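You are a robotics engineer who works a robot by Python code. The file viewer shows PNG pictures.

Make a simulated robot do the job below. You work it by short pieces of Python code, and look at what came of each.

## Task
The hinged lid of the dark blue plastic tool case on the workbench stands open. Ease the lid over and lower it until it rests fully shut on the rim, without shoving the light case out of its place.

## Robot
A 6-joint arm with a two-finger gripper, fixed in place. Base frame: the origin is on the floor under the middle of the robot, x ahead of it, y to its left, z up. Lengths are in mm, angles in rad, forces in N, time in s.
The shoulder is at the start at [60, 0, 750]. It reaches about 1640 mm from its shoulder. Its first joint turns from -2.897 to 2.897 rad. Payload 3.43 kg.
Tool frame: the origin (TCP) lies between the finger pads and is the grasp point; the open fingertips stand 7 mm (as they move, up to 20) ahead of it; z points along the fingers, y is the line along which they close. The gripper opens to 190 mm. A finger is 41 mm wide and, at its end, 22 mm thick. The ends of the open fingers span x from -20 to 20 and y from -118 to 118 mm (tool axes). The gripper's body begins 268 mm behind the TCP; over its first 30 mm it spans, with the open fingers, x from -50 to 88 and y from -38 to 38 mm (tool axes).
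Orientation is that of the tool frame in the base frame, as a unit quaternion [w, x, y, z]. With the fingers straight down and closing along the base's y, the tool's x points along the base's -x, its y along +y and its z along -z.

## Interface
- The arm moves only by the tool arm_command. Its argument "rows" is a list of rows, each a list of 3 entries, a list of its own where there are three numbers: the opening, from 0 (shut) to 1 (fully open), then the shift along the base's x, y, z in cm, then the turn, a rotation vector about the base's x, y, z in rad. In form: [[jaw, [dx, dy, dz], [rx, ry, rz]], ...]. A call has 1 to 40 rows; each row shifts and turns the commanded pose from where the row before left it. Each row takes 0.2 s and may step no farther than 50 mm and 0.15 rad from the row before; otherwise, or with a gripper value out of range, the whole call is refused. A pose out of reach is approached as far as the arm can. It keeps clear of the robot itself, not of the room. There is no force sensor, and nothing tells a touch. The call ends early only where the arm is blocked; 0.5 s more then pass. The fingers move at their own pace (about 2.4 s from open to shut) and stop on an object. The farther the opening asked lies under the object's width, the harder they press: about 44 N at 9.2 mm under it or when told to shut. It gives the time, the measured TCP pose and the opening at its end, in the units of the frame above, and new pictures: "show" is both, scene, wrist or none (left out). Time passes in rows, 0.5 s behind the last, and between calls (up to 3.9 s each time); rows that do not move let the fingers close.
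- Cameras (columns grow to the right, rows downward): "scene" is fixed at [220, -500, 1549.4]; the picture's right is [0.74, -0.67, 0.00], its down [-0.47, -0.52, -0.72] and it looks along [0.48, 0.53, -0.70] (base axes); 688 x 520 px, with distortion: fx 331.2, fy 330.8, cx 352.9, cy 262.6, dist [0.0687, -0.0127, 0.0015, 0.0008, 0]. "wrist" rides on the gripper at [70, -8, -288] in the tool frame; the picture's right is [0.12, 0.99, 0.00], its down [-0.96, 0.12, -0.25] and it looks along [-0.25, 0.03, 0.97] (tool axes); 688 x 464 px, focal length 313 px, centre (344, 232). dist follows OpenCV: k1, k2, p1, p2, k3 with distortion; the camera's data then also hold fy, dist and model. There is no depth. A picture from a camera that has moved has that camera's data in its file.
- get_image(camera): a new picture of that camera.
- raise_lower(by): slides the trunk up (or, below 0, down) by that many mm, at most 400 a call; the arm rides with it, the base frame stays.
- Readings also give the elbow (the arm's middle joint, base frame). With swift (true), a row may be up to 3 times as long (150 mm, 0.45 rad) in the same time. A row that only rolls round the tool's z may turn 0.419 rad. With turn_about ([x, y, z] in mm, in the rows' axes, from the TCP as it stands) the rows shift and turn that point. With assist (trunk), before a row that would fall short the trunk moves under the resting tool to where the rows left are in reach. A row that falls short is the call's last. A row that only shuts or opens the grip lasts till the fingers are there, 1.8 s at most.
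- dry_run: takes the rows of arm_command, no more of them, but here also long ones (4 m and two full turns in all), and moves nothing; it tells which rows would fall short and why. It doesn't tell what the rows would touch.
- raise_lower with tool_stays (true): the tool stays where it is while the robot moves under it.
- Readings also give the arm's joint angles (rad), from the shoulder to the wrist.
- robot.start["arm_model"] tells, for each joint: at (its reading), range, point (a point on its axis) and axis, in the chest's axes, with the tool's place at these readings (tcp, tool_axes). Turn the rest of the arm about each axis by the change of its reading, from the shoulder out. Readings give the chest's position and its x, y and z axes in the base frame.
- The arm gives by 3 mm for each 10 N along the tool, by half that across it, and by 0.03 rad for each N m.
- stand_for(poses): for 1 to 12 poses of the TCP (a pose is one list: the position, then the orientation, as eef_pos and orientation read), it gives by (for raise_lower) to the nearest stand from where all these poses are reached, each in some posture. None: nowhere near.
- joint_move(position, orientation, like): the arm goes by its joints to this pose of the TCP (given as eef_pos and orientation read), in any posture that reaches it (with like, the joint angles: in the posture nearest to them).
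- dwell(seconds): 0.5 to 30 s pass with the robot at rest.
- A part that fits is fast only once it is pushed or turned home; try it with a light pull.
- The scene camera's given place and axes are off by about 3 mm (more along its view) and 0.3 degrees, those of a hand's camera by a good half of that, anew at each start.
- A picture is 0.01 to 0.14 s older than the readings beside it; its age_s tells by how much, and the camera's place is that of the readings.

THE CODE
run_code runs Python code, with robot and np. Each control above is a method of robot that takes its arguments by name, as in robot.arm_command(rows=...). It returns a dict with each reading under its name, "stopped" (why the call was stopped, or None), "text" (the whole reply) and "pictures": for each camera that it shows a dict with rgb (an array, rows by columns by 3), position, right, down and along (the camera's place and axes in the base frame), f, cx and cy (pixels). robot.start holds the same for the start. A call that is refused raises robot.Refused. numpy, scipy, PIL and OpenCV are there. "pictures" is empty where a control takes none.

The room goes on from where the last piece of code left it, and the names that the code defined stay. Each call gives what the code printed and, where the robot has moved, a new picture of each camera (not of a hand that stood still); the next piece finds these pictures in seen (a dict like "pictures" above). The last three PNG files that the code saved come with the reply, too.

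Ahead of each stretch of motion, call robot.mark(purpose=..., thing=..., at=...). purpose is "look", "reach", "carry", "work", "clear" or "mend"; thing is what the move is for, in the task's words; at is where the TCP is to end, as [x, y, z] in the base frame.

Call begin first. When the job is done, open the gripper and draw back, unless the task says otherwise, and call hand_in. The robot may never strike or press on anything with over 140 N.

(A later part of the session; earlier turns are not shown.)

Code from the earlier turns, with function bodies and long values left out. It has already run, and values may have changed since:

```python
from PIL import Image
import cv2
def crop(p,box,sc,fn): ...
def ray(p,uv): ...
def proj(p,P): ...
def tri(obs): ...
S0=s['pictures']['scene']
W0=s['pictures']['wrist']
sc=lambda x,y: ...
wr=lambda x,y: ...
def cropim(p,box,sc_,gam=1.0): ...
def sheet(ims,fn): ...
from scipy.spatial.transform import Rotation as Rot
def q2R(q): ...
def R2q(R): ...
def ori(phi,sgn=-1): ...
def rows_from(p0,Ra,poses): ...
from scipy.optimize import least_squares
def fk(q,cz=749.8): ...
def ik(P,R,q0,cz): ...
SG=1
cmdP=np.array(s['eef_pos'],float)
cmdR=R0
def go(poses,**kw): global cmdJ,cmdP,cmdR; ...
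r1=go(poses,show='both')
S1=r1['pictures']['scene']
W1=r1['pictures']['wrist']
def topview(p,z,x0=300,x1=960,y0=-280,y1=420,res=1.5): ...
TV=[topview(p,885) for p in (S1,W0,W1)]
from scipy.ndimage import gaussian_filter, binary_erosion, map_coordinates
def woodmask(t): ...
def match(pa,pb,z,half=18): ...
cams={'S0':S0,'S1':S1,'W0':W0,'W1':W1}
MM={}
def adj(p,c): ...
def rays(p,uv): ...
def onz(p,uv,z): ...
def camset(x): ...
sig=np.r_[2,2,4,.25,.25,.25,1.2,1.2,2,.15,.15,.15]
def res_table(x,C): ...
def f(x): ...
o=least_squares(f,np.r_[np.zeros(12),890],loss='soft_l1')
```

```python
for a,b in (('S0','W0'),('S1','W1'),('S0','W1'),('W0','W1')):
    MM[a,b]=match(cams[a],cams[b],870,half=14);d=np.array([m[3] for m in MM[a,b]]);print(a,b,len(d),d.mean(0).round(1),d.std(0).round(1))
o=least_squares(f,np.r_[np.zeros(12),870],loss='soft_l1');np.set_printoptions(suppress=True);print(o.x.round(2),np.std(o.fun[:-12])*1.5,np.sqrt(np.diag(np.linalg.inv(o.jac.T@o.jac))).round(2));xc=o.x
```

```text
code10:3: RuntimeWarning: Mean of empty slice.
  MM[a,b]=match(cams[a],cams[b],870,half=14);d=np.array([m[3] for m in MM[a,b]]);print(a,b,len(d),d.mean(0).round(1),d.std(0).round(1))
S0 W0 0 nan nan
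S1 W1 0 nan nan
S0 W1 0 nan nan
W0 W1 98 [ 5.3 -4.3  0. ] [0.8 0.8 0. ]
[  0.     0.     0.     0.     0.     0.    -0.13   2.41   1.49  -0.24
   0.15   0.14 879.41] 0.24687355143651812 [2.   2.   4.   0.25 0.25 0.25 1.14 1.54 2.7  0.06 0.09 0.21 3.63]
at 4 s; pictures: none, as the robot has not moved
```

```python
xc=np.r_[0,-.8,-3.5,-.14,.45,-.15,-.13,2.4,1.5,-.24,.15,.14,879]
for it in range(3):
    C=camset(xc)
    for a,b in (('S0','W0'),('S1','W1'),('W0','W1')):
        MM[a,b]=match(C[a],C[b],xc[12],half=14)
        if MM[a,b]:
            d=np.array([m[3] for m in MM[a,b]]);print(a,b,len(d),d.mean(0).round(1),d.std(0).round(1))
    o=least_squares(f,xc,loss='soft_l1');xc=o.x;print(o.x.round(2),np.std(o.fun[:-12])*1.5)
print(np.sqrt(np.diag(np.linalg.inv(o.jac.T@o.jac))).round(2))
```

```text
S0 W0 182 [4.3 1.2 0. ] [1.  1.1 0. ]
S1 W1 137 [4.1 0.8 0. ] [0.9 1.3 0. ]
W0 W1 105 [-0.1 -0.2  0. ] [0.2 0.2 0. ]
[  0.79  -0.29  -0.8   -0.01   0.51  -0.12   0.46   2.21   3.55  -0.23
   0.15   0.07 879.14] 0.42373248808192554
S0 W0 183 [ 0.1 -0.   0. ] [0.5 0.3 0. ]
S1 W1 145 [ 0. -0.  0.] [0.9 0.7 0. ]
W0 W1 105 [-0.  0.  0.] [0.2 0.2 0. ]
[  0.75  -0.38  -0.13  -0.     0.52  -0.1    0.64   2.08   3.64  -0.23
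   0.15   0.09 879.68] 0.5363720374671509
S0 W0 182 [ 0. -0.  0.] [0.5 0.4 0. ]
S1 W1 142 [-0.  0.  0.] [0.3 0.5 0. ]
W0 W1 105 [0. 0. 0.] [0.2 0.2 0. ]
[  0.9   -0.34  -0.49   0.01   0.52  -0.09   0.4    2.11   3.33  -0.24
   0.16   0.1  879.72] 0.38318283616462157
[1.23 1.75 2.33 0.03 0.11 0.09 0.88 0.97 2.32 0.04 0.06 0.13 2.35]
at 4 s; pictures: none, as the robot has not moved
```

```python
C=camset(xc);ZT=xc[12]
w1=lambda x,y:(280+x/6-.5,90+y/6-.5)
w1b=lambda x,y:(280+x/10-.5,180+y/10-.5)
s1c=lambda x,y:(310+x/12-.5,175+y/12-.5)
for k,obs in {'FR':[('S0',sc(438,1015)),('W0',wr(175,108)),('W1',w1(975,268))],'BR':[('S0',sc(750,780)),('W0',wr(103,550)),('W1',w1(490,198))],
 'BL':[('S0',sc(395,466)),('W0',wr(757,625)),('W1',w1(388,1035))],'lidTR':[('S0',sc(893,418)),('W0',wr(155,872)),('W1',w1(427,100))],'lidTL':[('S0',sc(484,146)),('W0',wr(960,947)),('W1',w1(296,1265))],
 'tab y- in':[('S1',s1c(508,703)),('W1',w1b(585,210))],'tab y+ in':[('S1',s1c(408,632)),('W1',w1b(562,472))],'tab y- out':[('S1',s1c(526,700)),('W1',w1b(552,208))]}.items():
    X,e=tri([(C[c],uv) for c,uv in obs]);print(k,X.round(1),e)
# model
names=['hx','hy','yaw','D','Wd','Hb','Hl','rc','re','th','e','dz']
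def frames(m,th=None):
    Rz=Rot.from_rotvec([0,0,np.radians(m['yaw'])]).as_matrix()
    H=np.array([m['hx'],m['hy'],ZT+m['Hb']+m['dz']])
    t=np.radians(m['th'] if th is None else th)
    Rl=Rz@Rot.from_rotvec([0,t,0]).as_matrix()
    return H,Rz,Rl
def outline(m,z,inset=0,n=10):
    a,b,r=m['D']/2-inset,m['Wd']/2-inset,max(m['rc']-inset,.1);P=[]
    for k,(sx,sy) in enumerate(((1,1),(-1,1),(-1,-1),(1,-1))):
        t=np.linspace(0,np.pi/2,n)+k*np.pi/2
        P.append(np.c_[sx*(a-r)+r*np.cos(t)-m['e']-m['D']/2,sy*(b-r)+r*np.sin(t),np.full(n,z)])
    return np.vstack(P)
def shell(m,lid):
    Hh=m['Hl'] if lid else m['Hb'];sg=1 if lid else -1
    L=[outline(m,-m['dz'])]
    for a in np.linspace(0,np.pi/2,6):L.append(outline(m,-m['dz']+sg*(Hh-m['re']+m['re']*np.sin(a)),m['re']*(1-np.cos(a))))
    return np.vstack(L)
from scipy.spatial import ConvexHull
def hulls(m,p,th=None):
    H,Rz,Rl=frames(m,th);out=[]
    for lid,R in((0,Rz),(1,Rl)):
        uv=proj(p,shell(m,lid)@R.T+H);out.append(uv[ConvexHull(uv).vertices])
    return out
def overlay(p,m,box,k,th=None,extra=[],gam=.75):
    im=np.array(cropim(p,box,k,gam));H,Rz,Rl=frames(m,th)
    def dr(uv,c):cv2.polylines(im,[(((uv+.5)-box[:2])*k*16).astype(np.int32)],True,c,1,cv2.LINE_AA,4)
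    for h in hulls(m,p,th):dr(h,(255,0,0))
    for R in(Rz,Rl):dr(proj(p,outline(m,-m['dz'],1.5)@R.T+H),(255,255,0))
    for P in extra:dr(proj(p,P),(0,255,255))
    return Image.fromarray(im)
m=dict(hx=557,hy=-49,yaw=-.3,D=163,Wd=250,Hb=22,Hl=22,rc=14,re=8,th=110,e=1.5,dz=0)
overlay(C['S0'],m,(235,190,405,380),6).save('a.png');overlay(C['W0'],m,(385,125,565,305),6).save('b.png');overlay(C['W1'],m,(280,90,460,315),6).save('c.png')
```

```text
FR [ 404.1 -168.4  901. ] [2.9, 0.9, 2.4]
BR [ 556.6 -168.1  901.9] [1.4, 0.9, 0.5]
BL [556.1  71.8 902.1] [1.0, 0.6, 1.1]
lidTR [ 620.2 -169.7 1059.4] [1.4, 2.0, 0.8]
lidTL [ 617.7   68.  1053.7] [1.4, 0.6, 1.1]
tab y- in [ 624.1  -64.7 1067.1] [0.4, 0.4]
tab y+ in [ 623.9  -34.4 1067.4] [0.7, 0.7]
tab y- out [ 628.   -64.8 1066. ] [0.1, 0.1]
at 4 s; pictures: a.png, b.png, c.png
```

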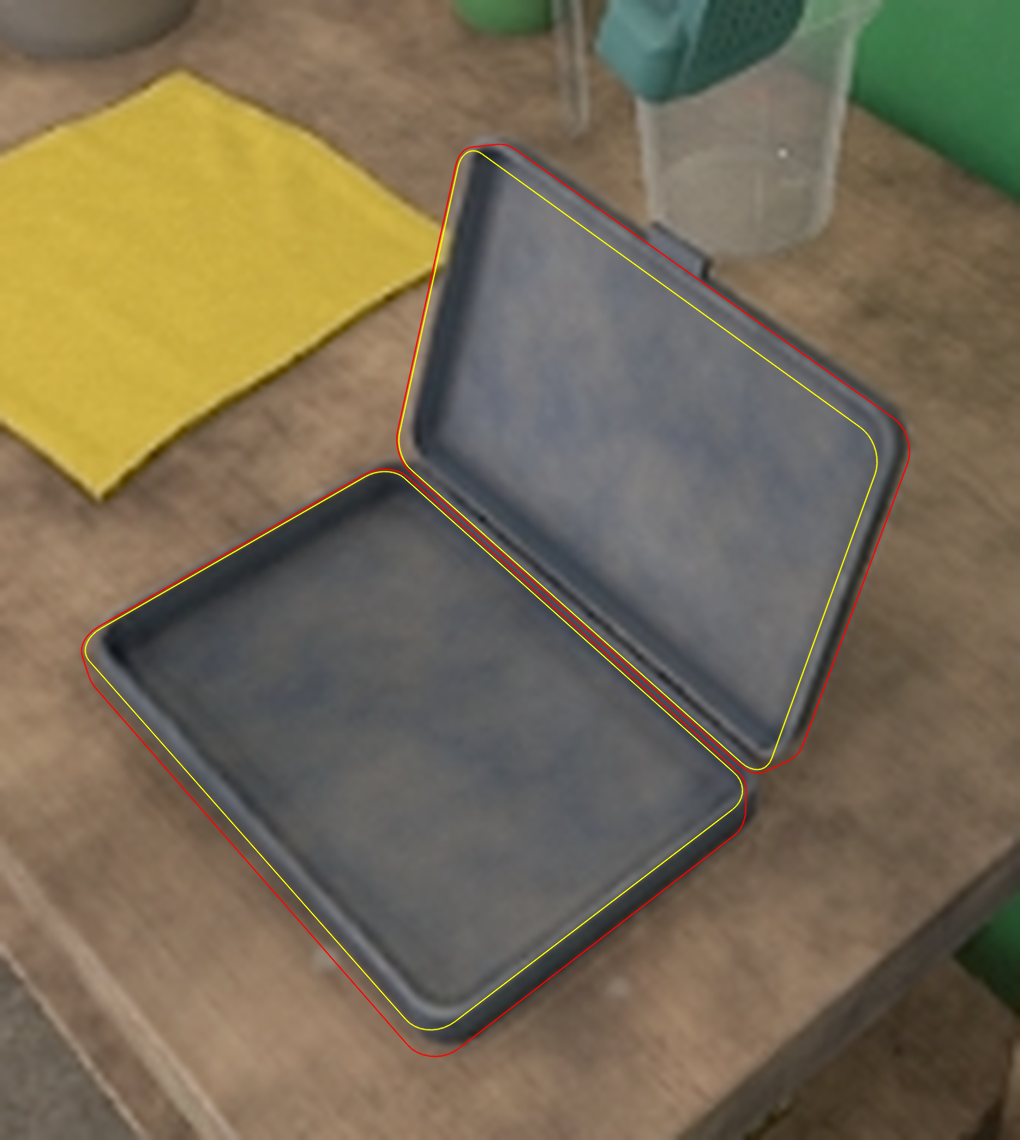

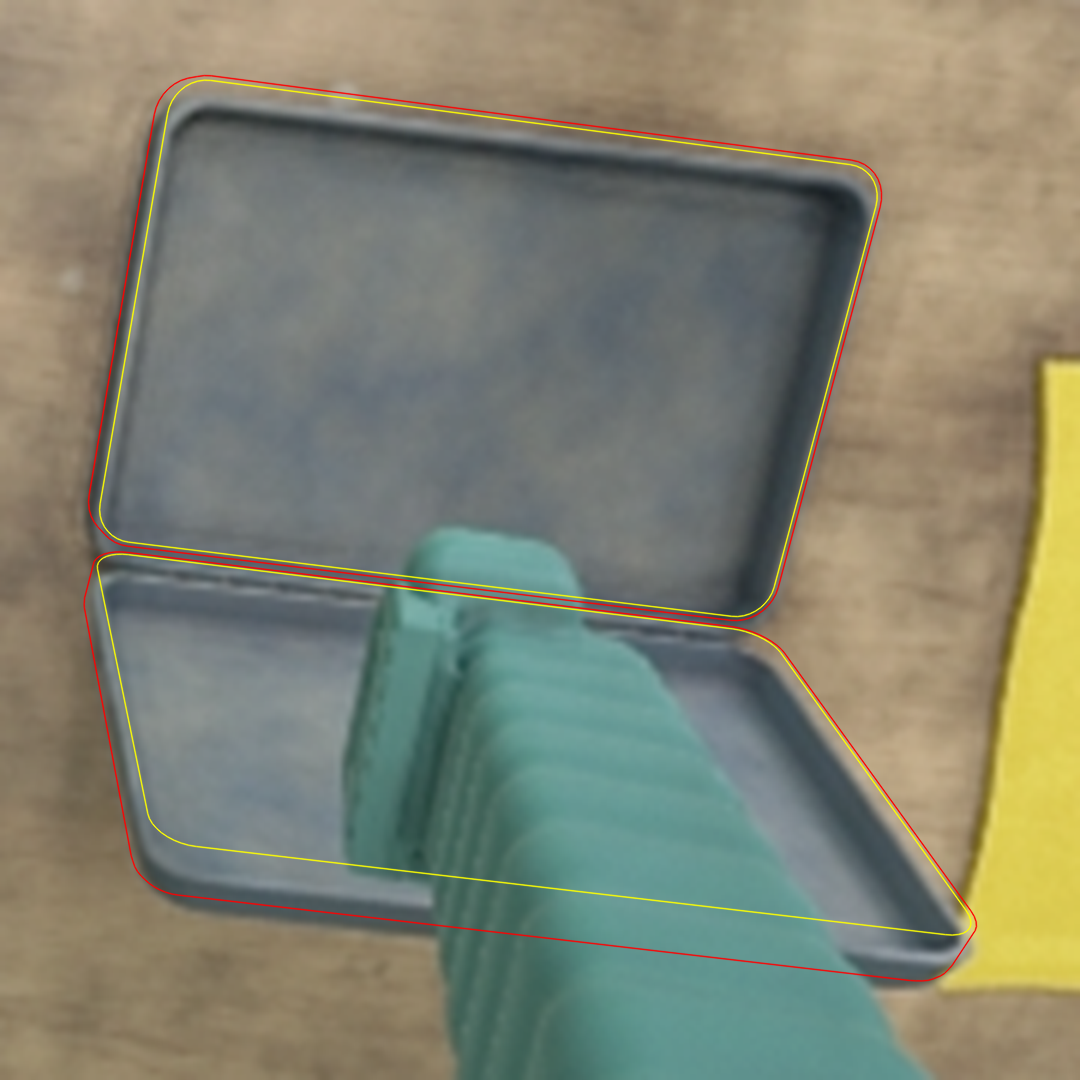

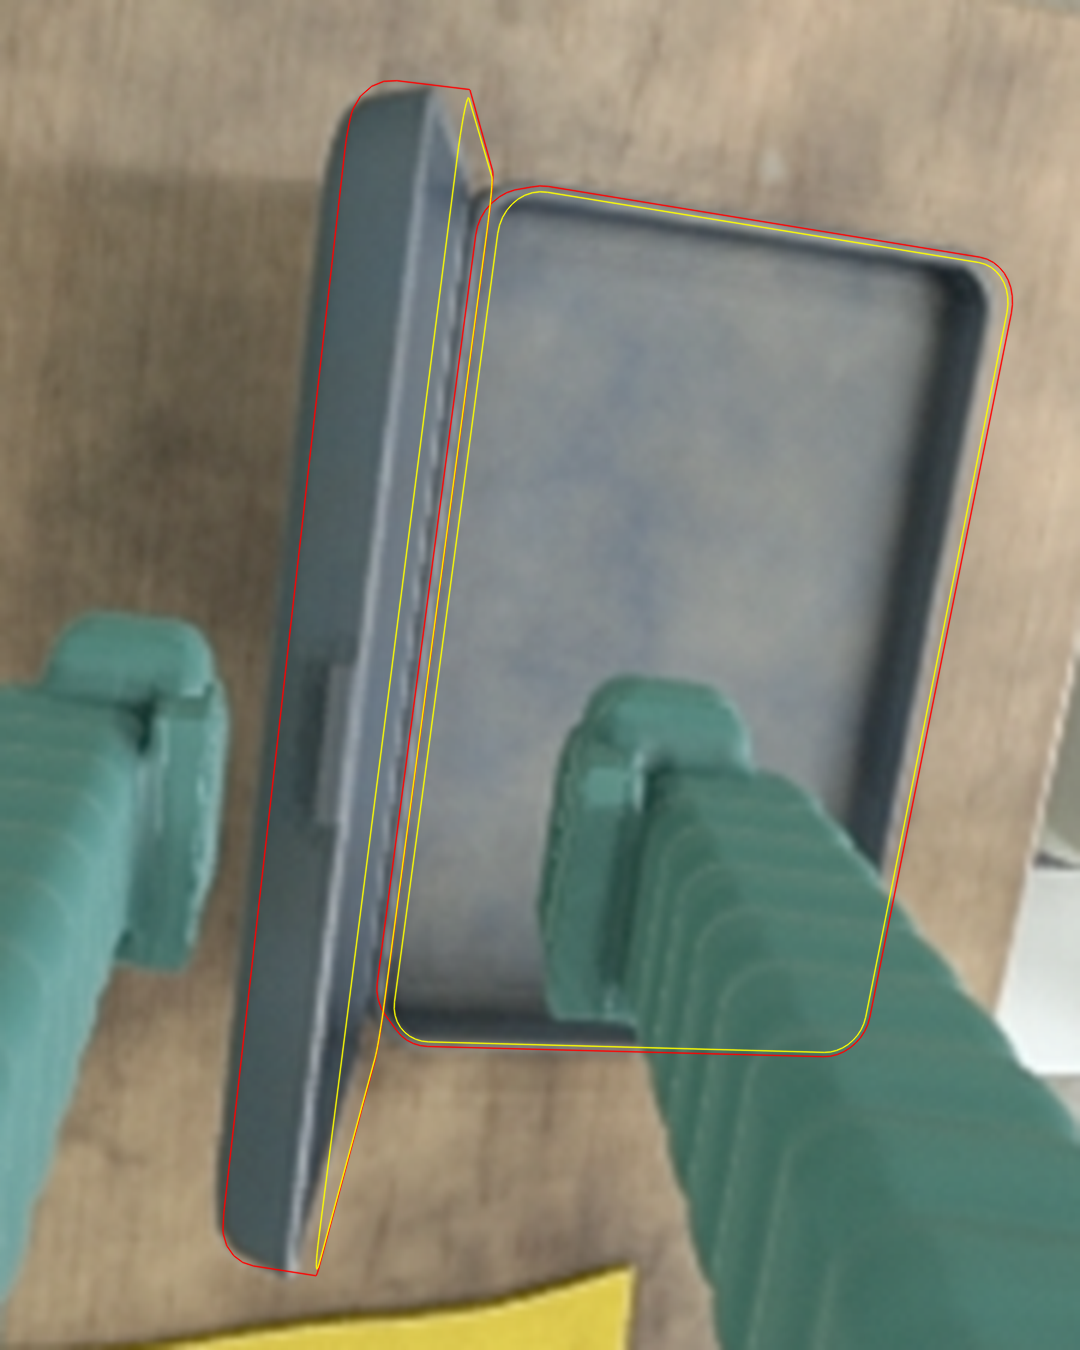

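```python
def pd(poly,pts):
    pts=np.atleast_2d(pts);A=poly;B=np.roll(poly,-1,0);E=B-A
    t=np.clip(((pts[:,None]-A)*E).sum(2)/np.maximum((E*E).sum(1),1e-9),0,1);D=pts[:,None]-(A+t[...,None]*E);d=np.linalg.norm(D,axis=2);i=d.argmin(1);k=np.arange(len(pts))
    return d[k,i]*np.sign(E[i,0]*D[k,i,1]-E[i,1]*D[k,i,0])
OB=[('S0',sc,'rim',0,[(150,725),(250,835),(350,943),(443,1014),(560,935),(690,835),(748,785),(640,683),(500,556),(200,572),(320,503),(104,645)]),
('S0',sc,'rim',1,[(560,190),(760,325),(850,385),(893,440),(860,545),(815,670),(770,750),(680,675),(500,519),(450,258),(425,380),(487,147)]),
('S0',sc,'sil',0,[(150,745),(300,915),(443,1043),(560,967),(690,868),(755,808)]),
('S0',sc,'sil',1,[(560,172),(760,305),(850,367),(908,440),(870,555),(820,690)]),
('W0',wr,'rim',0,[(260,107),(500,137),(750,167),(868,205),(835,360),(790,560),(700,627),(200,568),(103,500),(128,330),(152,170),(178,110)]),
('W0',wr,'rim',1,[(115,680),(135,800),(230,889),(400,902),(900,951),(900,842),(810,708),(200,582)]),
('W0',wr,'sil',1,[(230,913),(400,930),(890,986)]),
('W1',w1,'rim',0,[(560,193),(700,214),(900,246),(982,340),(955,505),(920,700),(891,855),(450,1045),(600,1046),(472,300),(450,480),(425,680),(398,900)]),
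('W1',w1,'rim',1,[(420,150),(392,400),(366,620),(335,880),(302,1180)]),
('W1',w1,'sil',1,[(322,200),(298,430),(272,650),(245,900),(222,1150),(350,110),(390,93),(240,1255)])]
def resm(m,C):
    H,Rz,Rl=frames(m);r=[]
    for c,fn,kind,lid,P in OB:
        uv=np.array([fn(*a) for a in P])
        poly=hulls(m,C[c])[lid] if kind=='sil' else proj(C[c],outline(m,-m['dz'],1.5)@(Rl if lid else Rz).T+H)
        r.append(pd(poly,uv))
    return np.concatenate(r)
def f2(v):
    mm=dict(zip(names,v[13:]));Cc=camset(v)
    global ZT;ZT=v[12]
    return np.r_[res_table(v,Cc),v[:12]/sig,resm(mm,Cc)/.35,(mm['re']-8)/3,mm['dz']/1.5,(mm['e']-1.5)/1.5]
m.update(hx=562,D=160,Wd=247,th=111.5,Hl=20,yaw=0)
o=least_squares(f2,np.r_[xc,[m[k] for k in names]],loss='soft_l1');v=o.x;xc=v[:13];ZT=xc[12];m=dict(zip(names,v[13:]));C=camset(xc)
print(xc.round(2),{k:round(float(a),1) for k,a in m.items()},resm(m,C).std())
overlay(C['S0'],m,(235,190,405,380),6).save('a.png');overlay(C['W1'],m,(280,90,460,315),6).save('c.png')
H,Rz,Rl=frames(m)
for k,obs in { 'tab y- in':[('S1',s1c(508,703)),('W1',w1b(585,210))],'tab y+ in':[('S1',s1c(408,632)),('W1',w1b(562,472))],'tab y- out':[('S1',s1c(526,700)),('W1',w1b(552,208))]}.items():
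    X,e=tri([(C[c],uv) for c,uv in obs]);print(k,X.round(1),e,(Rl.T@(X-H)).round(1))
# finger points in the tool frame
T1=np.array(r1['eef_pos']);RT1=q2R(r1['orientation']).as_matrix()
for k,obs in {'rear pad top +x':[('S1',s1c(705,215)),('W1',w1b(355,300))],'rear pad top -x':[('S1',s1c(590,158)),('W1',w1b(305,715))],'front pad top +x':[('S1',s1c(500,268)),('W1',w1b(968,442))]}.items():
    X,e=tri([(C[c],uv) for c,uv in obs]);print(k,e,(RT1.T@(X-T1)).round(1))
def toolbox(T,RT,xs,ys,zs):
    return np.array([[x,y,z] for x,y,z in zip(xs,ys,zs)])@RT.T+T
ex=[]
for sg in(1,-1):
    ex.append(toolbox(T1,RT1,[20,20,-20,-20],[sg*26]*4,[-14,19,19,-14]));ex.append(toolbox(T1,RT1,[20,20,-20,-20],[sg*26,sg*48,sg*48,sg*26],[19]*4))
sheet([overlay(C['S1'],m,(320,175,385,235),10,extra=ex),overlay(C['W1'],m,(280,185,410,270),7,extra=ex)],'b.png')
```

```text
[  0.95  -0.39  -0.42   0.02   0.51  -0.1    0.29   2.07   3.26  -0.25
   0.17   0.09 879.88] {'hx': 563.5, 'hy': -48.9, 'yaw': 0.3, 'D': 163.5, 'Wd': 249.7, 'Hb': 23.2, 'Hl': 18.6, 'rc': 19.6, 're': 13.7, 'th': 109.9, 'e': 3.7, 'dz': -0.3} 0.6340139195817454
tab y- in [ 624.1  -64.6 1067.2] [0.4, 0.4] [-175.2  -16.     0.9]
tab y+ in [ 623.9  -34.4 1067.5] [0.7, 0.7] [-175.5   14.3    0.8]
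tab y- out [ 628.   -64.8 1066.1] [0.0, 0.0] [-175.6  -16.2    5. ]
rear pad top +x [1.0, 1.0] [ 17.1 -25.6 -25.6]
rear pad top -x [1.9, 1.9] [-18.5 -28.2 -22.3]
front pad top +x [2.2, 2.2] [ 13.2  25.8 -22.8]
at 4 s; pictures: a.png, c.png, b.png
```

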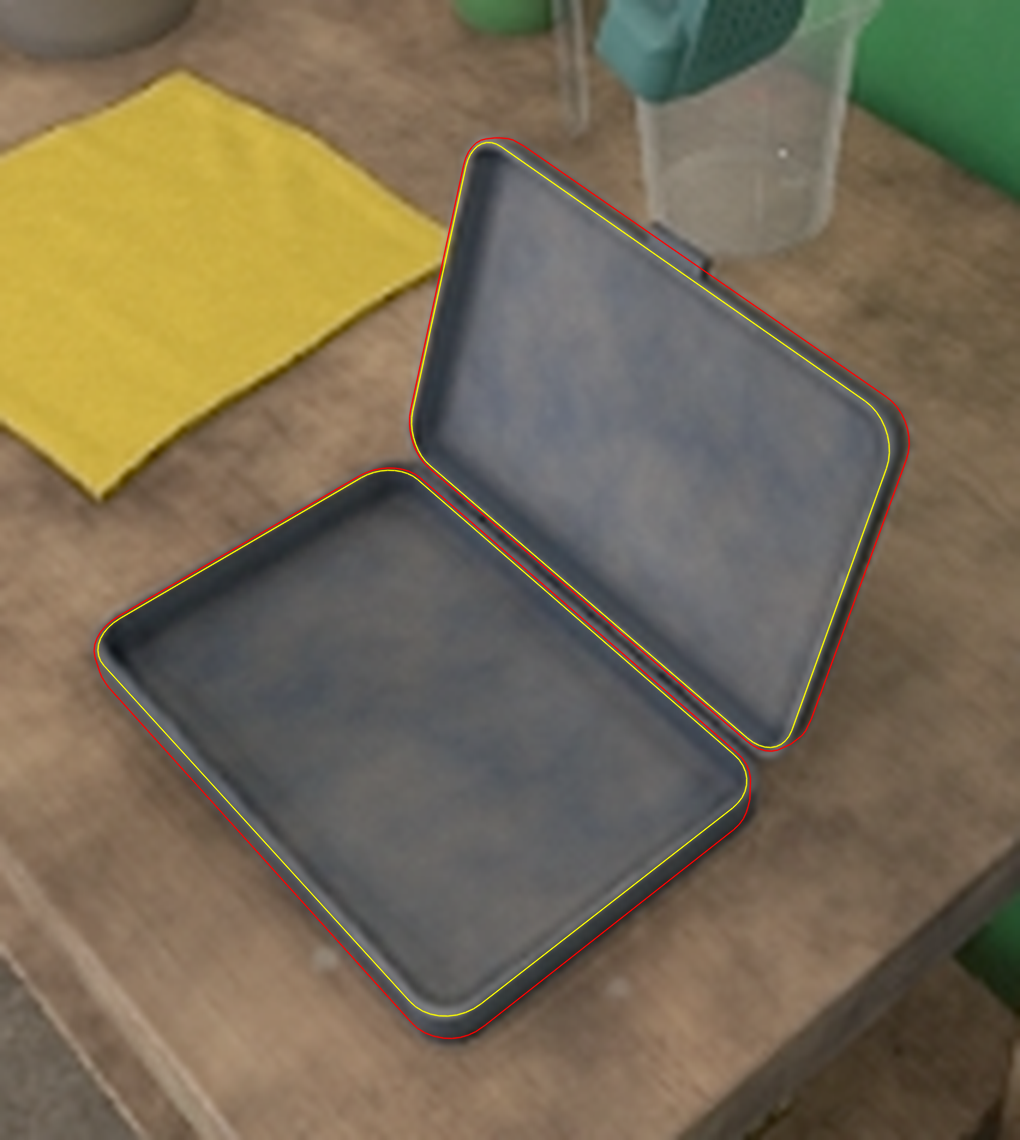

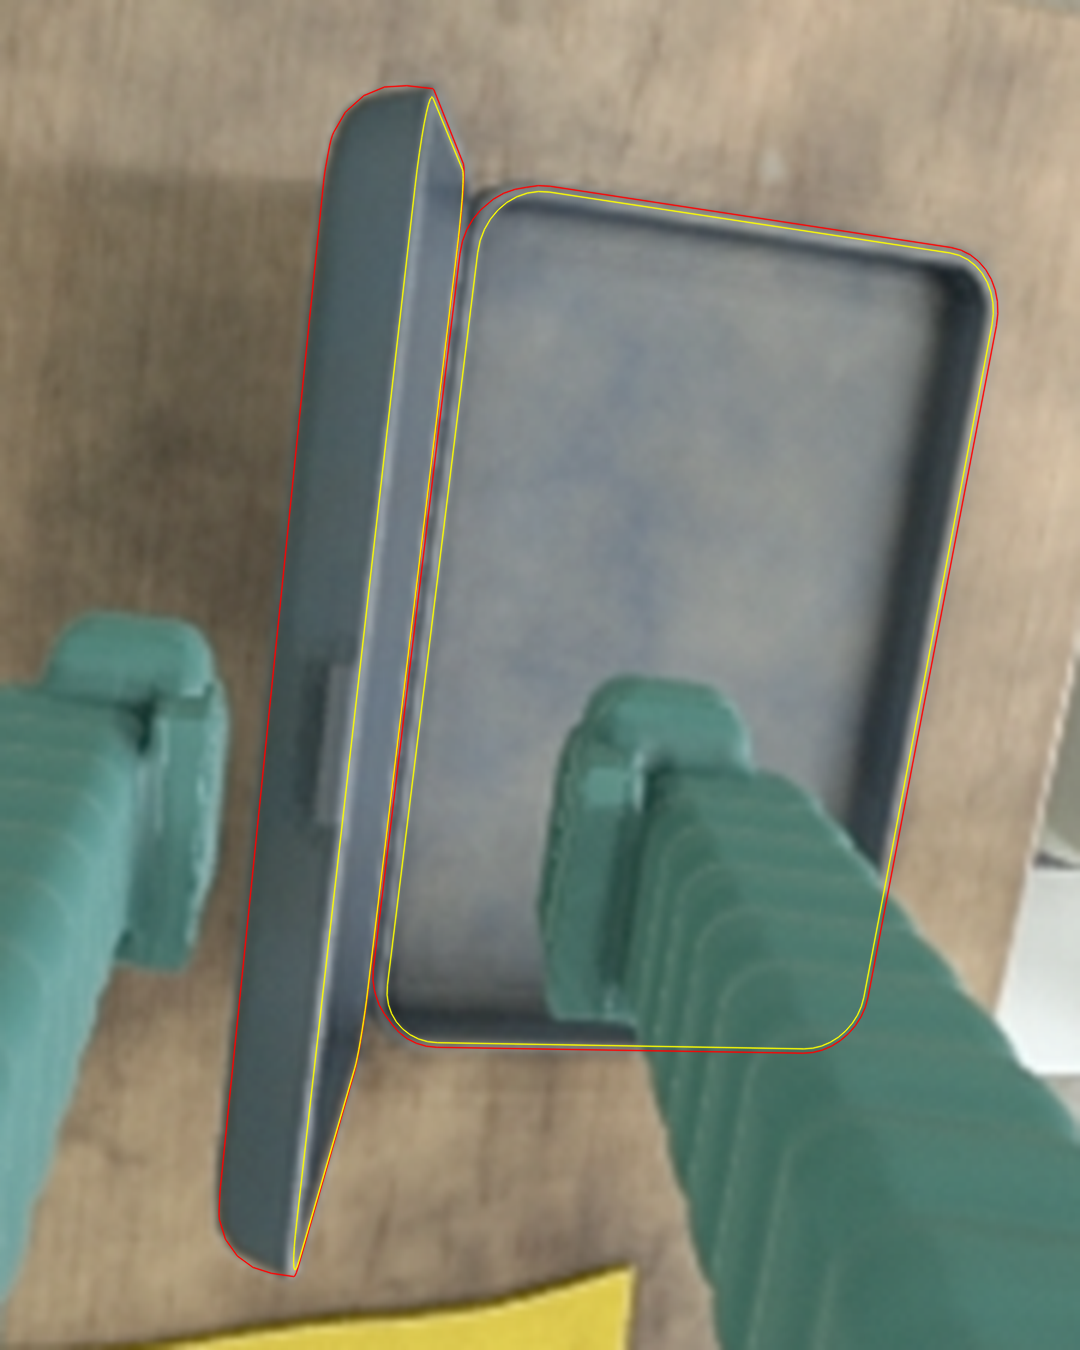

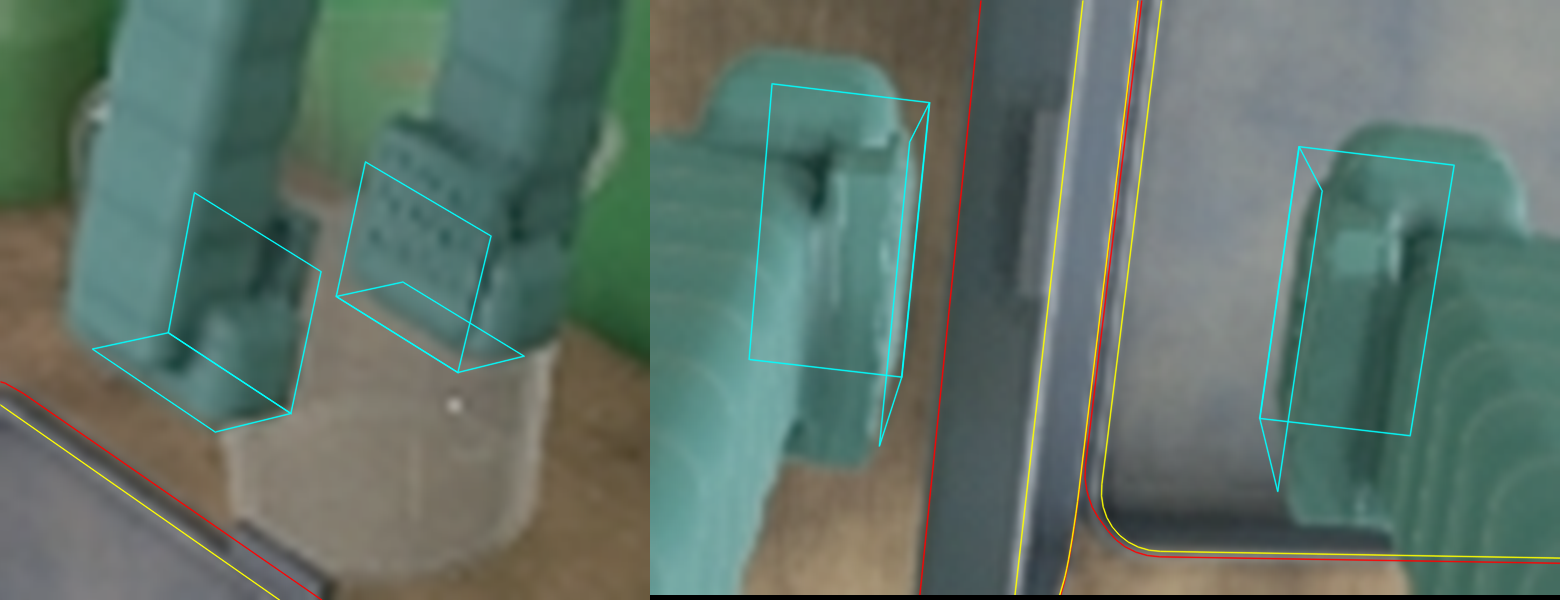

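```python
def gray(p): return np.asarray(p['rgb']).astype(float)[...,2]
def ridge(p,poly,ok,rng=1.6,step=3):
    g=gray(p);out=[]
    P=np.vstack([poly,poly[:1]]);L=np.r_[0,np.cumsum(np.linalg.norm(np.diff(P,axis=0),axis=1))]
    for l in np.arange(1,L[-1]-1,step):
        f_=lambda l:np.array([np.interp(l,L,P[:,0]),np.interp(l,L,P[:,1])])
        c=f_(l);t=f_(l+.7)-f_(l-.7);t/=np.linalg.norm(t);n_=np.array([-t[1],t[0]])
        if not ok(c):continue
        o_=np.arange(-rng-1.3,rng+1.31,.1)
        pr=np.mean([map_coordinates(g,(c+k*t+o_[:,None]*n_)[:,::-1].T,order=3) for k in(-1,0,1)],0)
        sc_=np.minimum(pr[13:-13]-pr[:-26],pr[13:-13]-pr[26:]);i=sc_.argmax()
        if sc_[i]>7 and 0<i<len(sc_)-1:out.append(c+o_[13+i]*n_)
    return np.array(out)
def notteal(p):
    a=gaussian_filter(np.asarray(p['rgb']).astype(float),(1,1,0));t=(a[...,1]>a[...,0]*1.3)&(a[...,1]>a[...,2]*.99)
    t=cv2.morphologyEx(t.astype(np.uint8),cv2.MORPH_OPEN,np.ones((7,7)));t=cv2.dilate(t,np.ones((9,9)))
    return lambda c:not t[int(round(c[1])),int(round(c[0]))]
OB0=list(OB);ident=lambda x,y:(x,y)
m.update(e=2.2,D=164,hx=563,rc=15)
for it in range(2):
    H,Rz,Rl=frames(m);OB=[o_ for o_ in OB0 if o_[2]=='sil']
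    for c in('S0','W0','W1'):
        for lid,R in((0,Rz),(1,Rl)):
            nt=notteal(C[c]);P3=outline(m,-m['dz'],1.5)
            ok=nt
            if c=='W1' and lid:
                top=proj(C[c],np.array([[-m['D']-m['e']+1.5,y,0] for y in np.arange(-105,105,.5)])@R.T+H);ok=lambda q:np.linalg.norm(top-q,axis=1).min()<1
            pts_=ridge(C[c],proj(C[c],P3@R.T+H),ok,rng=1.2);OB.append((c,ident,'rim',lid,pts_))
    o=least_squares(f2,np.r_[xc,[m[k] for k in names]],loss='soft_l1');v=o.x;xc=v[:13];ZT=xc[12];m=dict(zip(names,v[13:]));C=camset(xc)
    print(xc.round(2),{k:round(float(a),1) for k,a in m.items()},resm(m,C).std(),[len(o_[4]) for o_ in OB])
overlay(C['S0'],m,(235,190,405,380),6).save('a.png');overlay(C['W1'],m,(280,90,460,315),6).save('c.png')
H,Rz,Rl=frames(m)
for k,obs in { 'tab y- in':[('S1',s1c(508,703)),('W1',w1b(585,210))],'tab y+ in':[('S1',s1c(408,632)),('W1',w1b(562,472))],'tab y- out':[('S1',s1c(526,700)),('W1',w1b(552,208))]}.items():
    X,e=tri([(C[c],uv) for c,uv in obs]);print(k,X.round(1),e,(Rl.T@(X-H)).round(1))
for k,obs in {'beam outer':[('S1',s1c(320,443)),('W1',w1(805,782))],'tip outer':[('S1',s1c(375,505)),('W1',w1(722,688))],'tip inner':[('S1',s1c(465,490)),('W1',w1(598,685))],'rear tip inner':[('S1',s1c(690,425)),('W1',w1(203,630))],'rear tip outer':[('S1',s1c(785,408)),('W1',w1(72,622))]}.items():
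    X,e=tri([(C[c],uv) for c,uv in obs]);print(k,e,(RT1.T@(X-T1)).round(1))
```

```text
[  0.74  -0.83   2.94  -0.01   0.48  -0.13   1.73   2.08   5.36  -0.22
   0.14   0.04 881.11] {'hx': 562.5, 'hy': -48.2, 'yaw': 0.1, 'D': 162.8, 'Wd': 249.0, 'Hb': 24.6, 'Hl': 19.2, 'rc': 17.3, 're': 12.8, 'th': 109.8, 'e': 2.3, 'dz': -0.5} 0.2766255848780561 [6, 6, 3, 8, 76, 88, 88, 62, 109, 58]
[  0.68  -0.67   1.79  -0.01   0.52  -0.1    1.33   2.06   4.53  -0.23
   0.13   0.09 880.63] {'hx': 562.8, 'hy': -48.1, 'yaw': 0.0, 'D': 163.1, 'Wd': 249.6, 'Hb': 24.7, 'Hl': 19.2, 'rc': 17.0, 're': 12.9, 'th': 109.7, 'e': 2.3, 'dz': -0.6} 0.28140967245906295 [6, 6, 3, 8, 82, 87, 93, 58, 112, 58]
tab y- in [ 623.4  -64.9 1067.5] [0.3, 0.3] [-173.6  -16.7    2.1]
tab y+ in [ 623.2  -34.7 1067.8] [0.8, 0.8] [-173.8   13.4    1.8]
tab y- out [ 627.3  -65.  1066.4] [0.2, 0.2] [-173.9  -16.9    6.1]
beam outer [2.2, 2.2] [15.6 64.   2.8]
tip outer [0.9, 0.9] [24.5 52.9 14.1]
tip inner [0.6, 0.6] [23.7 32.4 14.9]
rear tip inner [2.0, 2.0] [ 22.8 -29.8  15. ]
rear tip outer [0.3, 0.3] [ 23.6 -51.9  14.4]
at 4 s; pictures: a.png, c.png
```

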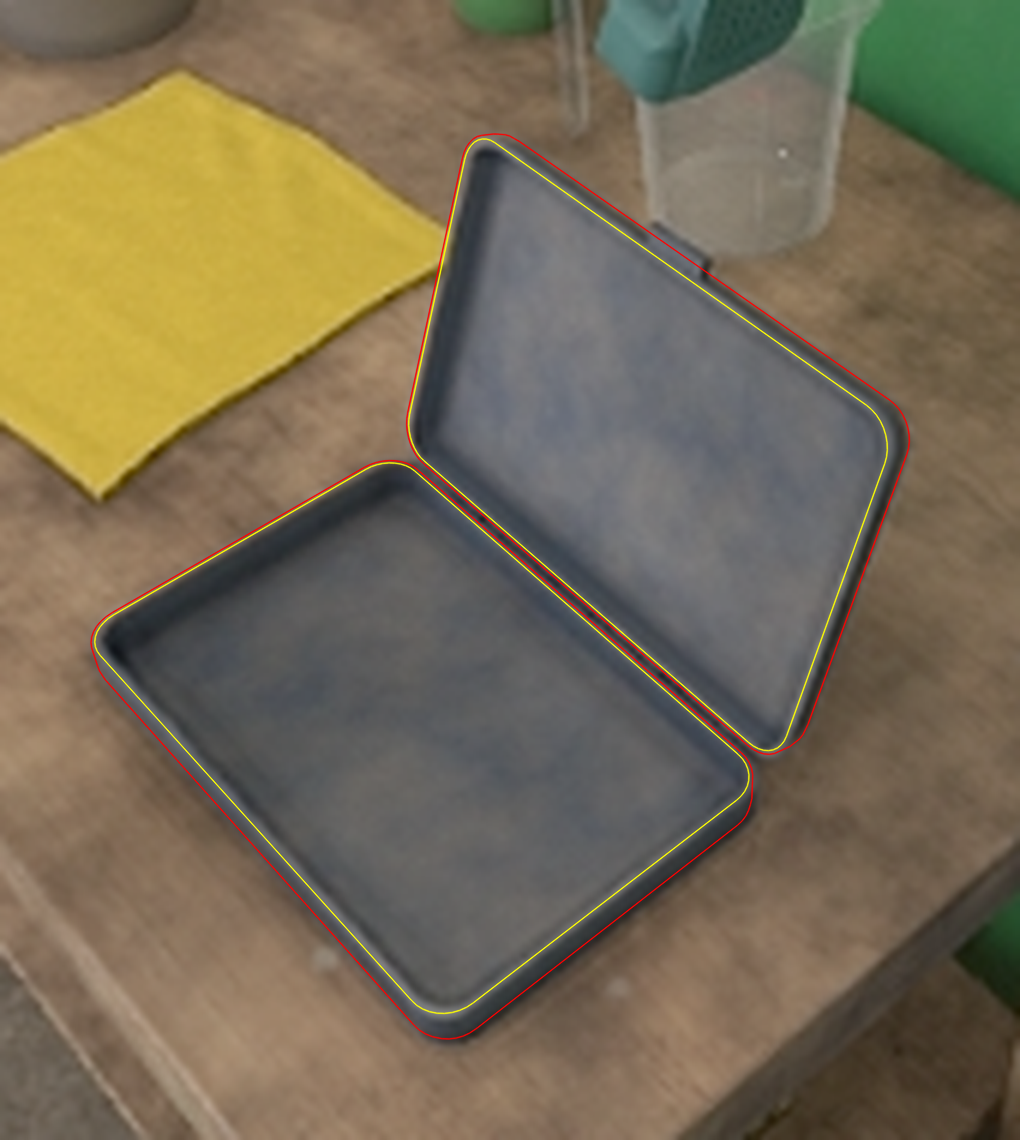

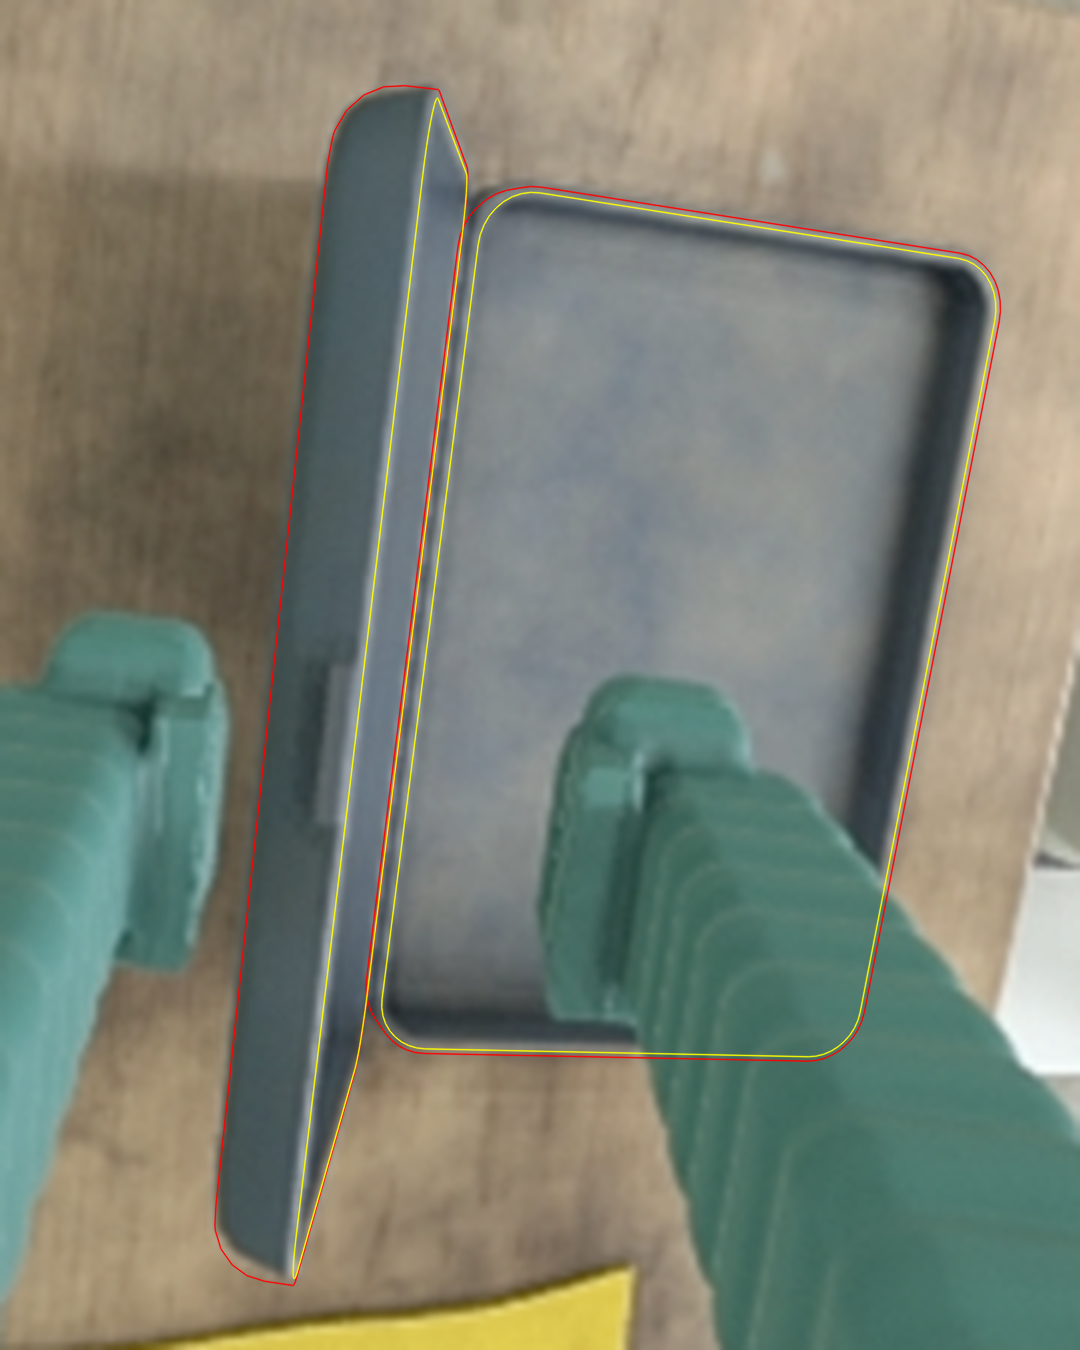

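```python
from scipy.interpolate import PchipInterpolator as PI
from PIL import ImageDraw
HX,HZ,YC,ZT0=563.0,904.0,-49.5,880.3
RT,RF,TL=174.5,164.5,19.2
LID=np.array([[2,0],[RF,0],[RF,1.5],[RT,1.5],[RT,5.7],[RF,5.7],[RF,TL-10],[RF-3,TL-3],[RF-10,TL],[2,TL]])
def lid2(th,P=LID):
    t=np.radians(th);return np.array([HX,HZ])+P[:,:1]*[-np.cos(t),np.sin(t)]+P[:,1:]*[np.sin(t),np.cos(t)]
def fing(w,side):   # polygon in tool (y,z); side +1 = lower/front finger; first point is the pad's tip edge
    a=np.arcsin((w/2-12)/270);d=np.array([np.sin(a),np.cos(a)]);n=np.array([np.cos(a),-np.sin(a)])
    c=np.array([w/2+1,-260*(1-np.cos(a))])
    P=np.array([c+l*d+t*n for l,t in((18.5,0),(18.5,24),(6,24),(6,36),(-90,36),(-90,9),(-24,9),(-24,0))]);P[:,0]*=side;return P
def t2w(P,T,phi):
    p=np.radians(phi);return T+P[:,:1]*[-np.cos(p),-np.sin(p)]+P[:,1:]*[np.sin(p),-np.cos(p)]
def cage(th,phi,w,s_,gap=0):
    F=t2w(fing(w,1),np.zeros(2),phi);d=F[0]-F[-1];d/=np.linalg.norm(d);n=np.array([-d[1],d[0]])
    L=lid2(th);tip=L[3]+s_*d
    near=lid2(th,np.array([[RF,0],[RT,1.5],[RF-5,0]]))
    tip=tip+n*(((near-tip)@n).min()-gap)
    return tip-F[0]
def clear(T,phi,w,th):
    U=t2w(fing(w,-1),T,phi);Lo=t2w(fing(w,1),T,phi);L=lid2(th)
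    dd=lambda A,B:min(np.abs(pd(A,B)).min(),np.abs(pd(B,A)).min())
    base=np.array([[HX-2,HZ],[HX-RF,HZ],[HX-RF,ZT0],[HX-2,ZT0]])
    return dict(up=dd(U,L),lo=dd(Lo,L),base=dd(Lo,base),tab=Lo[:,1].min()-ZT0)
PHI=PI([0,25,50,80,110],[37,33,24,7,-15]);SS=PI([0,6,15,30,60,110],[10,10.5,13.5,18,24,28])
WW=lambda th:float(np.interp(th,[0,20,34,48,62,110],[54,47,40,33,26,26]))
img=Image.new('RGB',(1400,1150),'white');dr=ImageDraw.Draw(img);px=lambda P:[((x-335)*4,(1145-z)*4) for x,z in P]
for th in (110,95,80,65,55,45,35,25,15,8,4,0):
    T=cage(th,PHI(th),WW(th),SS(th));print(th,T.round(1),WW(th),{k:round(float(a),1) for k,a in clear(T,PHI(th),WW(th),th).items()})
    if th in(110,80,45,0):
        dr.polygon(px(lid2(th)),outline='blue')
        for sd in(1,-1):dr.polygon(px(t2w(fing(WW(th),sd),T,PHI(th))),outline='green')
dr.line(px([(335,ZT0),(700,ZT0)]),fill='brown');dr.polygon(px([[HX-2,HZ],[HX-RF,HZ],[HX-RF,ZT0],[HX-2,ZT0]]),outline='blue');img.save('a.png')
P3=lambda T:np.array([T[0],YC,T[1]])
poses=[(WW(th)/190,P3(cage(th,PHI(th),WW(th),SS(th))),ori(float(PHI(th)),SG)) for th in np.linspace(110,0,23)]
poses.append((poses[-1][0],poses[-1][1]+[-10,0,0],poses[-1][2]))
print(robot.dry_run(rows=rows_from(cmdP,cmdR,poses))['text'])
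```

```text
110 [ 632.5 1055.4] 26.0 {'up': 9.4, 'lo': 0.4, 'base': 146.3, 'tab': 160.9}
95 [ 591.2 1068. ] 26.0 {'up': 9.0, 'lo': 0.1, 'base': 147.1, 'tab': 170.1}
80 [ 548.1 1070. ] 26.0 {'up': 8.0, 'lo': 0.0, 'base': 143.1, 'tab': 166.8}
65 [ 505.7 1060.8] 26.0 {'up': 6.3, 'lo': 0.0, 'base': 128.5, 'tab': 152.2}
55 [ 480.5 1049.1] 29.5 {'up': 7.7, 'lo': 0.0, 'base': 113.4, 'tab': 137.1}
45 [ 458.3 1033.8] 34.5 {'up': 10.2, 'lo': 0.0, 'base': 94.8, 'tab': 118.5}
35 [ 439.3 1015. ] 39.5 {'up': 12.3, 'lo': 0.0, 'base': 73.0, 'tab': 96.7}
25 [424.1 993.2] 44.5 {'up': 13.6, 'lo': 0.0, 'base': 48.8, 'tab': 72.2}
15 [413.1 969.2] 48.75 {'up': 13.4, 'lo': 0.0, 'base': 27.8, 'tab': 46.0}
8 [407.9 951.5] 51.2 {'up': 12.5, 'lo': 0.0, 'base': 15.1, 'tab': 27.2}
4 [406.6 940.5] 52.6 {'up': 11.0, 'lo': 0.0, 'base': 6.4, 'tab': 15.5}
0 [406.4 929.1] 54.0 {'up': 8.9, 'lo': 0.0, 'base': 4.4, 'tab': 3.5}
every row is in reach
at 4 s; pictures: scene, wrist, a.png
```

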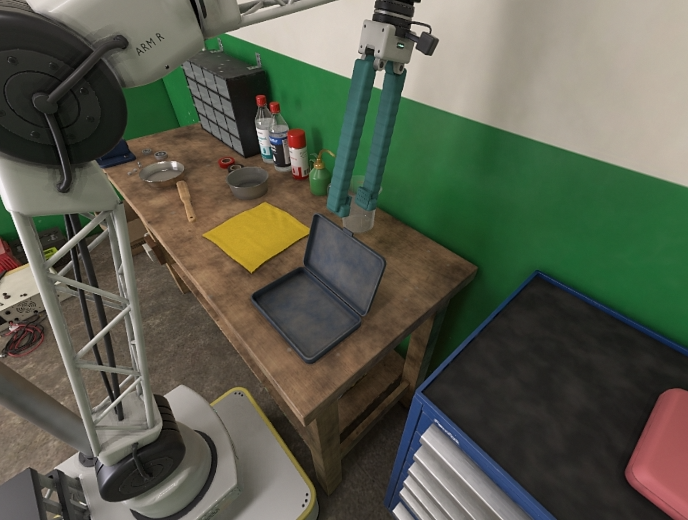

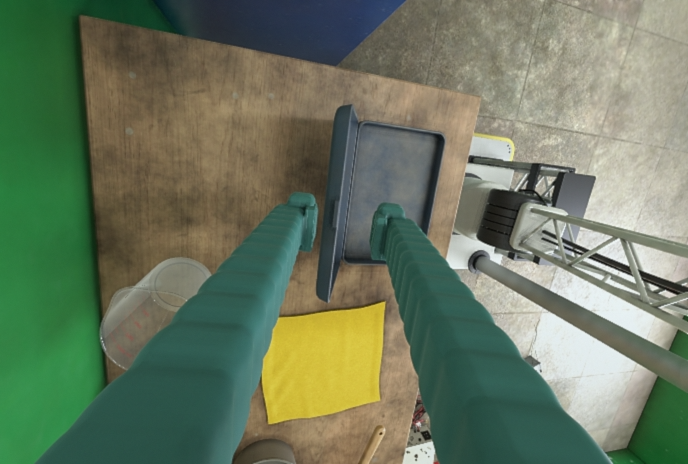

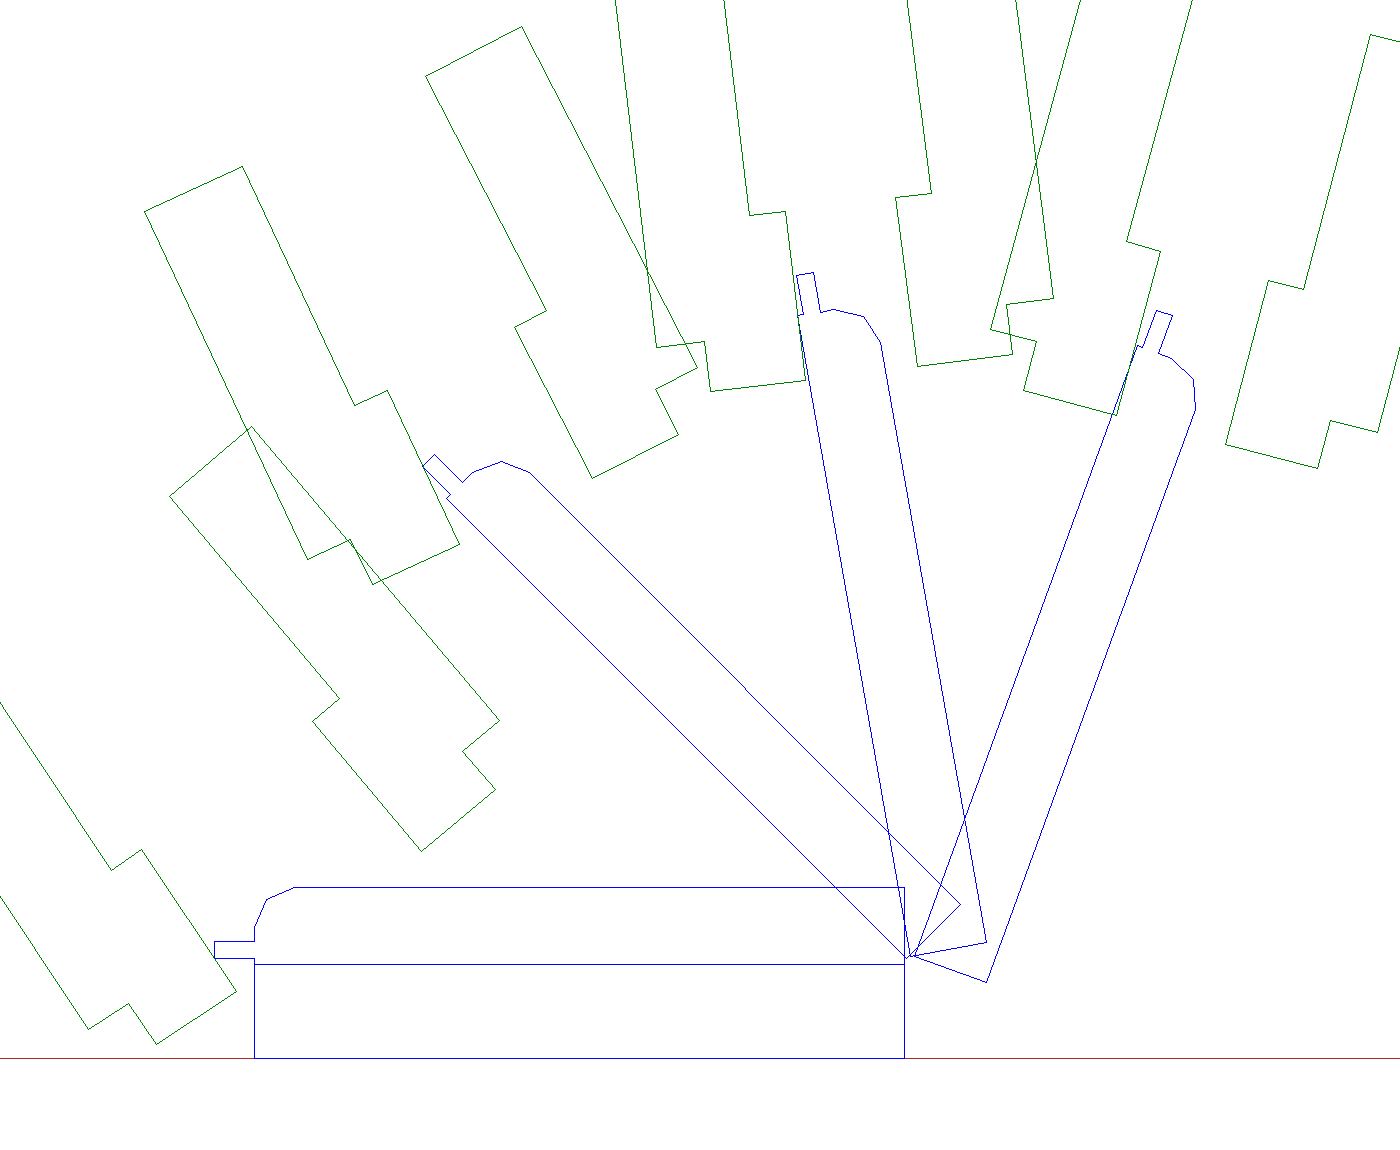

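```python
W_=25.
Tc=cage(110,-15,W_,28,gap=4);T0=cmdP[[0,2]];ctl=Tc+45*np.array([np.sin(np.radians(17)),np.cos(np.radians(17))])
poses=[]
for u,w in zip((.06,.2,.4,.6,.78,.92,1),(52,46,40,35,30,25,25)):
    T=(1-u)**2*T0+2*u*(1-u)*ctl+u*u*Tc
    print(T.round(1),w,{k:round(float(a),1) for k,a in clear(T,-15,w,110).items() if k in('up','lo')})
    poses.append((w/190,np.array([T[0],cmdP[1]+(YC-cmdP[1])*u,T[1]]),ori(-15,SG)))
robot.mark(purpose='reach',thing='lid of the dark blue tool case',at=[float(v) for v in P3(Tc)])
r2=go(poses,show='both')
cropim(r2['pictures']['wrist'],(280,170,410,280),9,.65).save('a.png');cropim(r2['pictures']['scene'],(300,190,400,290),10,.7).save('b.png')
```

```text
[ 636.6 1135.1] 52 {'up': 54.0, 'lo': 60.5}
[ 637.4 1123.7] 46 {'up': 44.1, 'lo': 47.6}
[ 637.3 1107.3] 40 {'up': 31.0, 'lo': 30.3}
[ 635.7 1090.6] 35 {'up': 21.2, 'lo': 15.3}
[ 633.  1075.4] 30 {'up': 10.9, 'lo': 7.4}
[ 630.1 1063.4] 25 {'up': 4.5, 'lo': 3.3}
[ 628.1 1056.6] 25 {'up': 4.3, 'lo': 2.9}
time_s: 5.7
eef_pos: [628.0, -47.7, 1056.3]
orientation: [0.094, 0.701, -0.7, -0.095]
opening: 24.7
joint angles: [0.073, 0.168, 0.0, 1.461, -0.019, 1.778, -1.646]
elbow: [223.7, -11.1, 1438.1]
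joints allow a turn about the tool's z of: [4.538, -1.222]
trunk travel left (down, up): [-125.0, 115.0]
chest position: [0.0, -0.9, 749.8]
chest axes: [[1.0, 0.0, -0.0001], [0.0, 1.0, -0.0001], [0.0001, 0.0001, 1.0]]
at 6 s; pictures: scene, wrist, a.png, b.png
```

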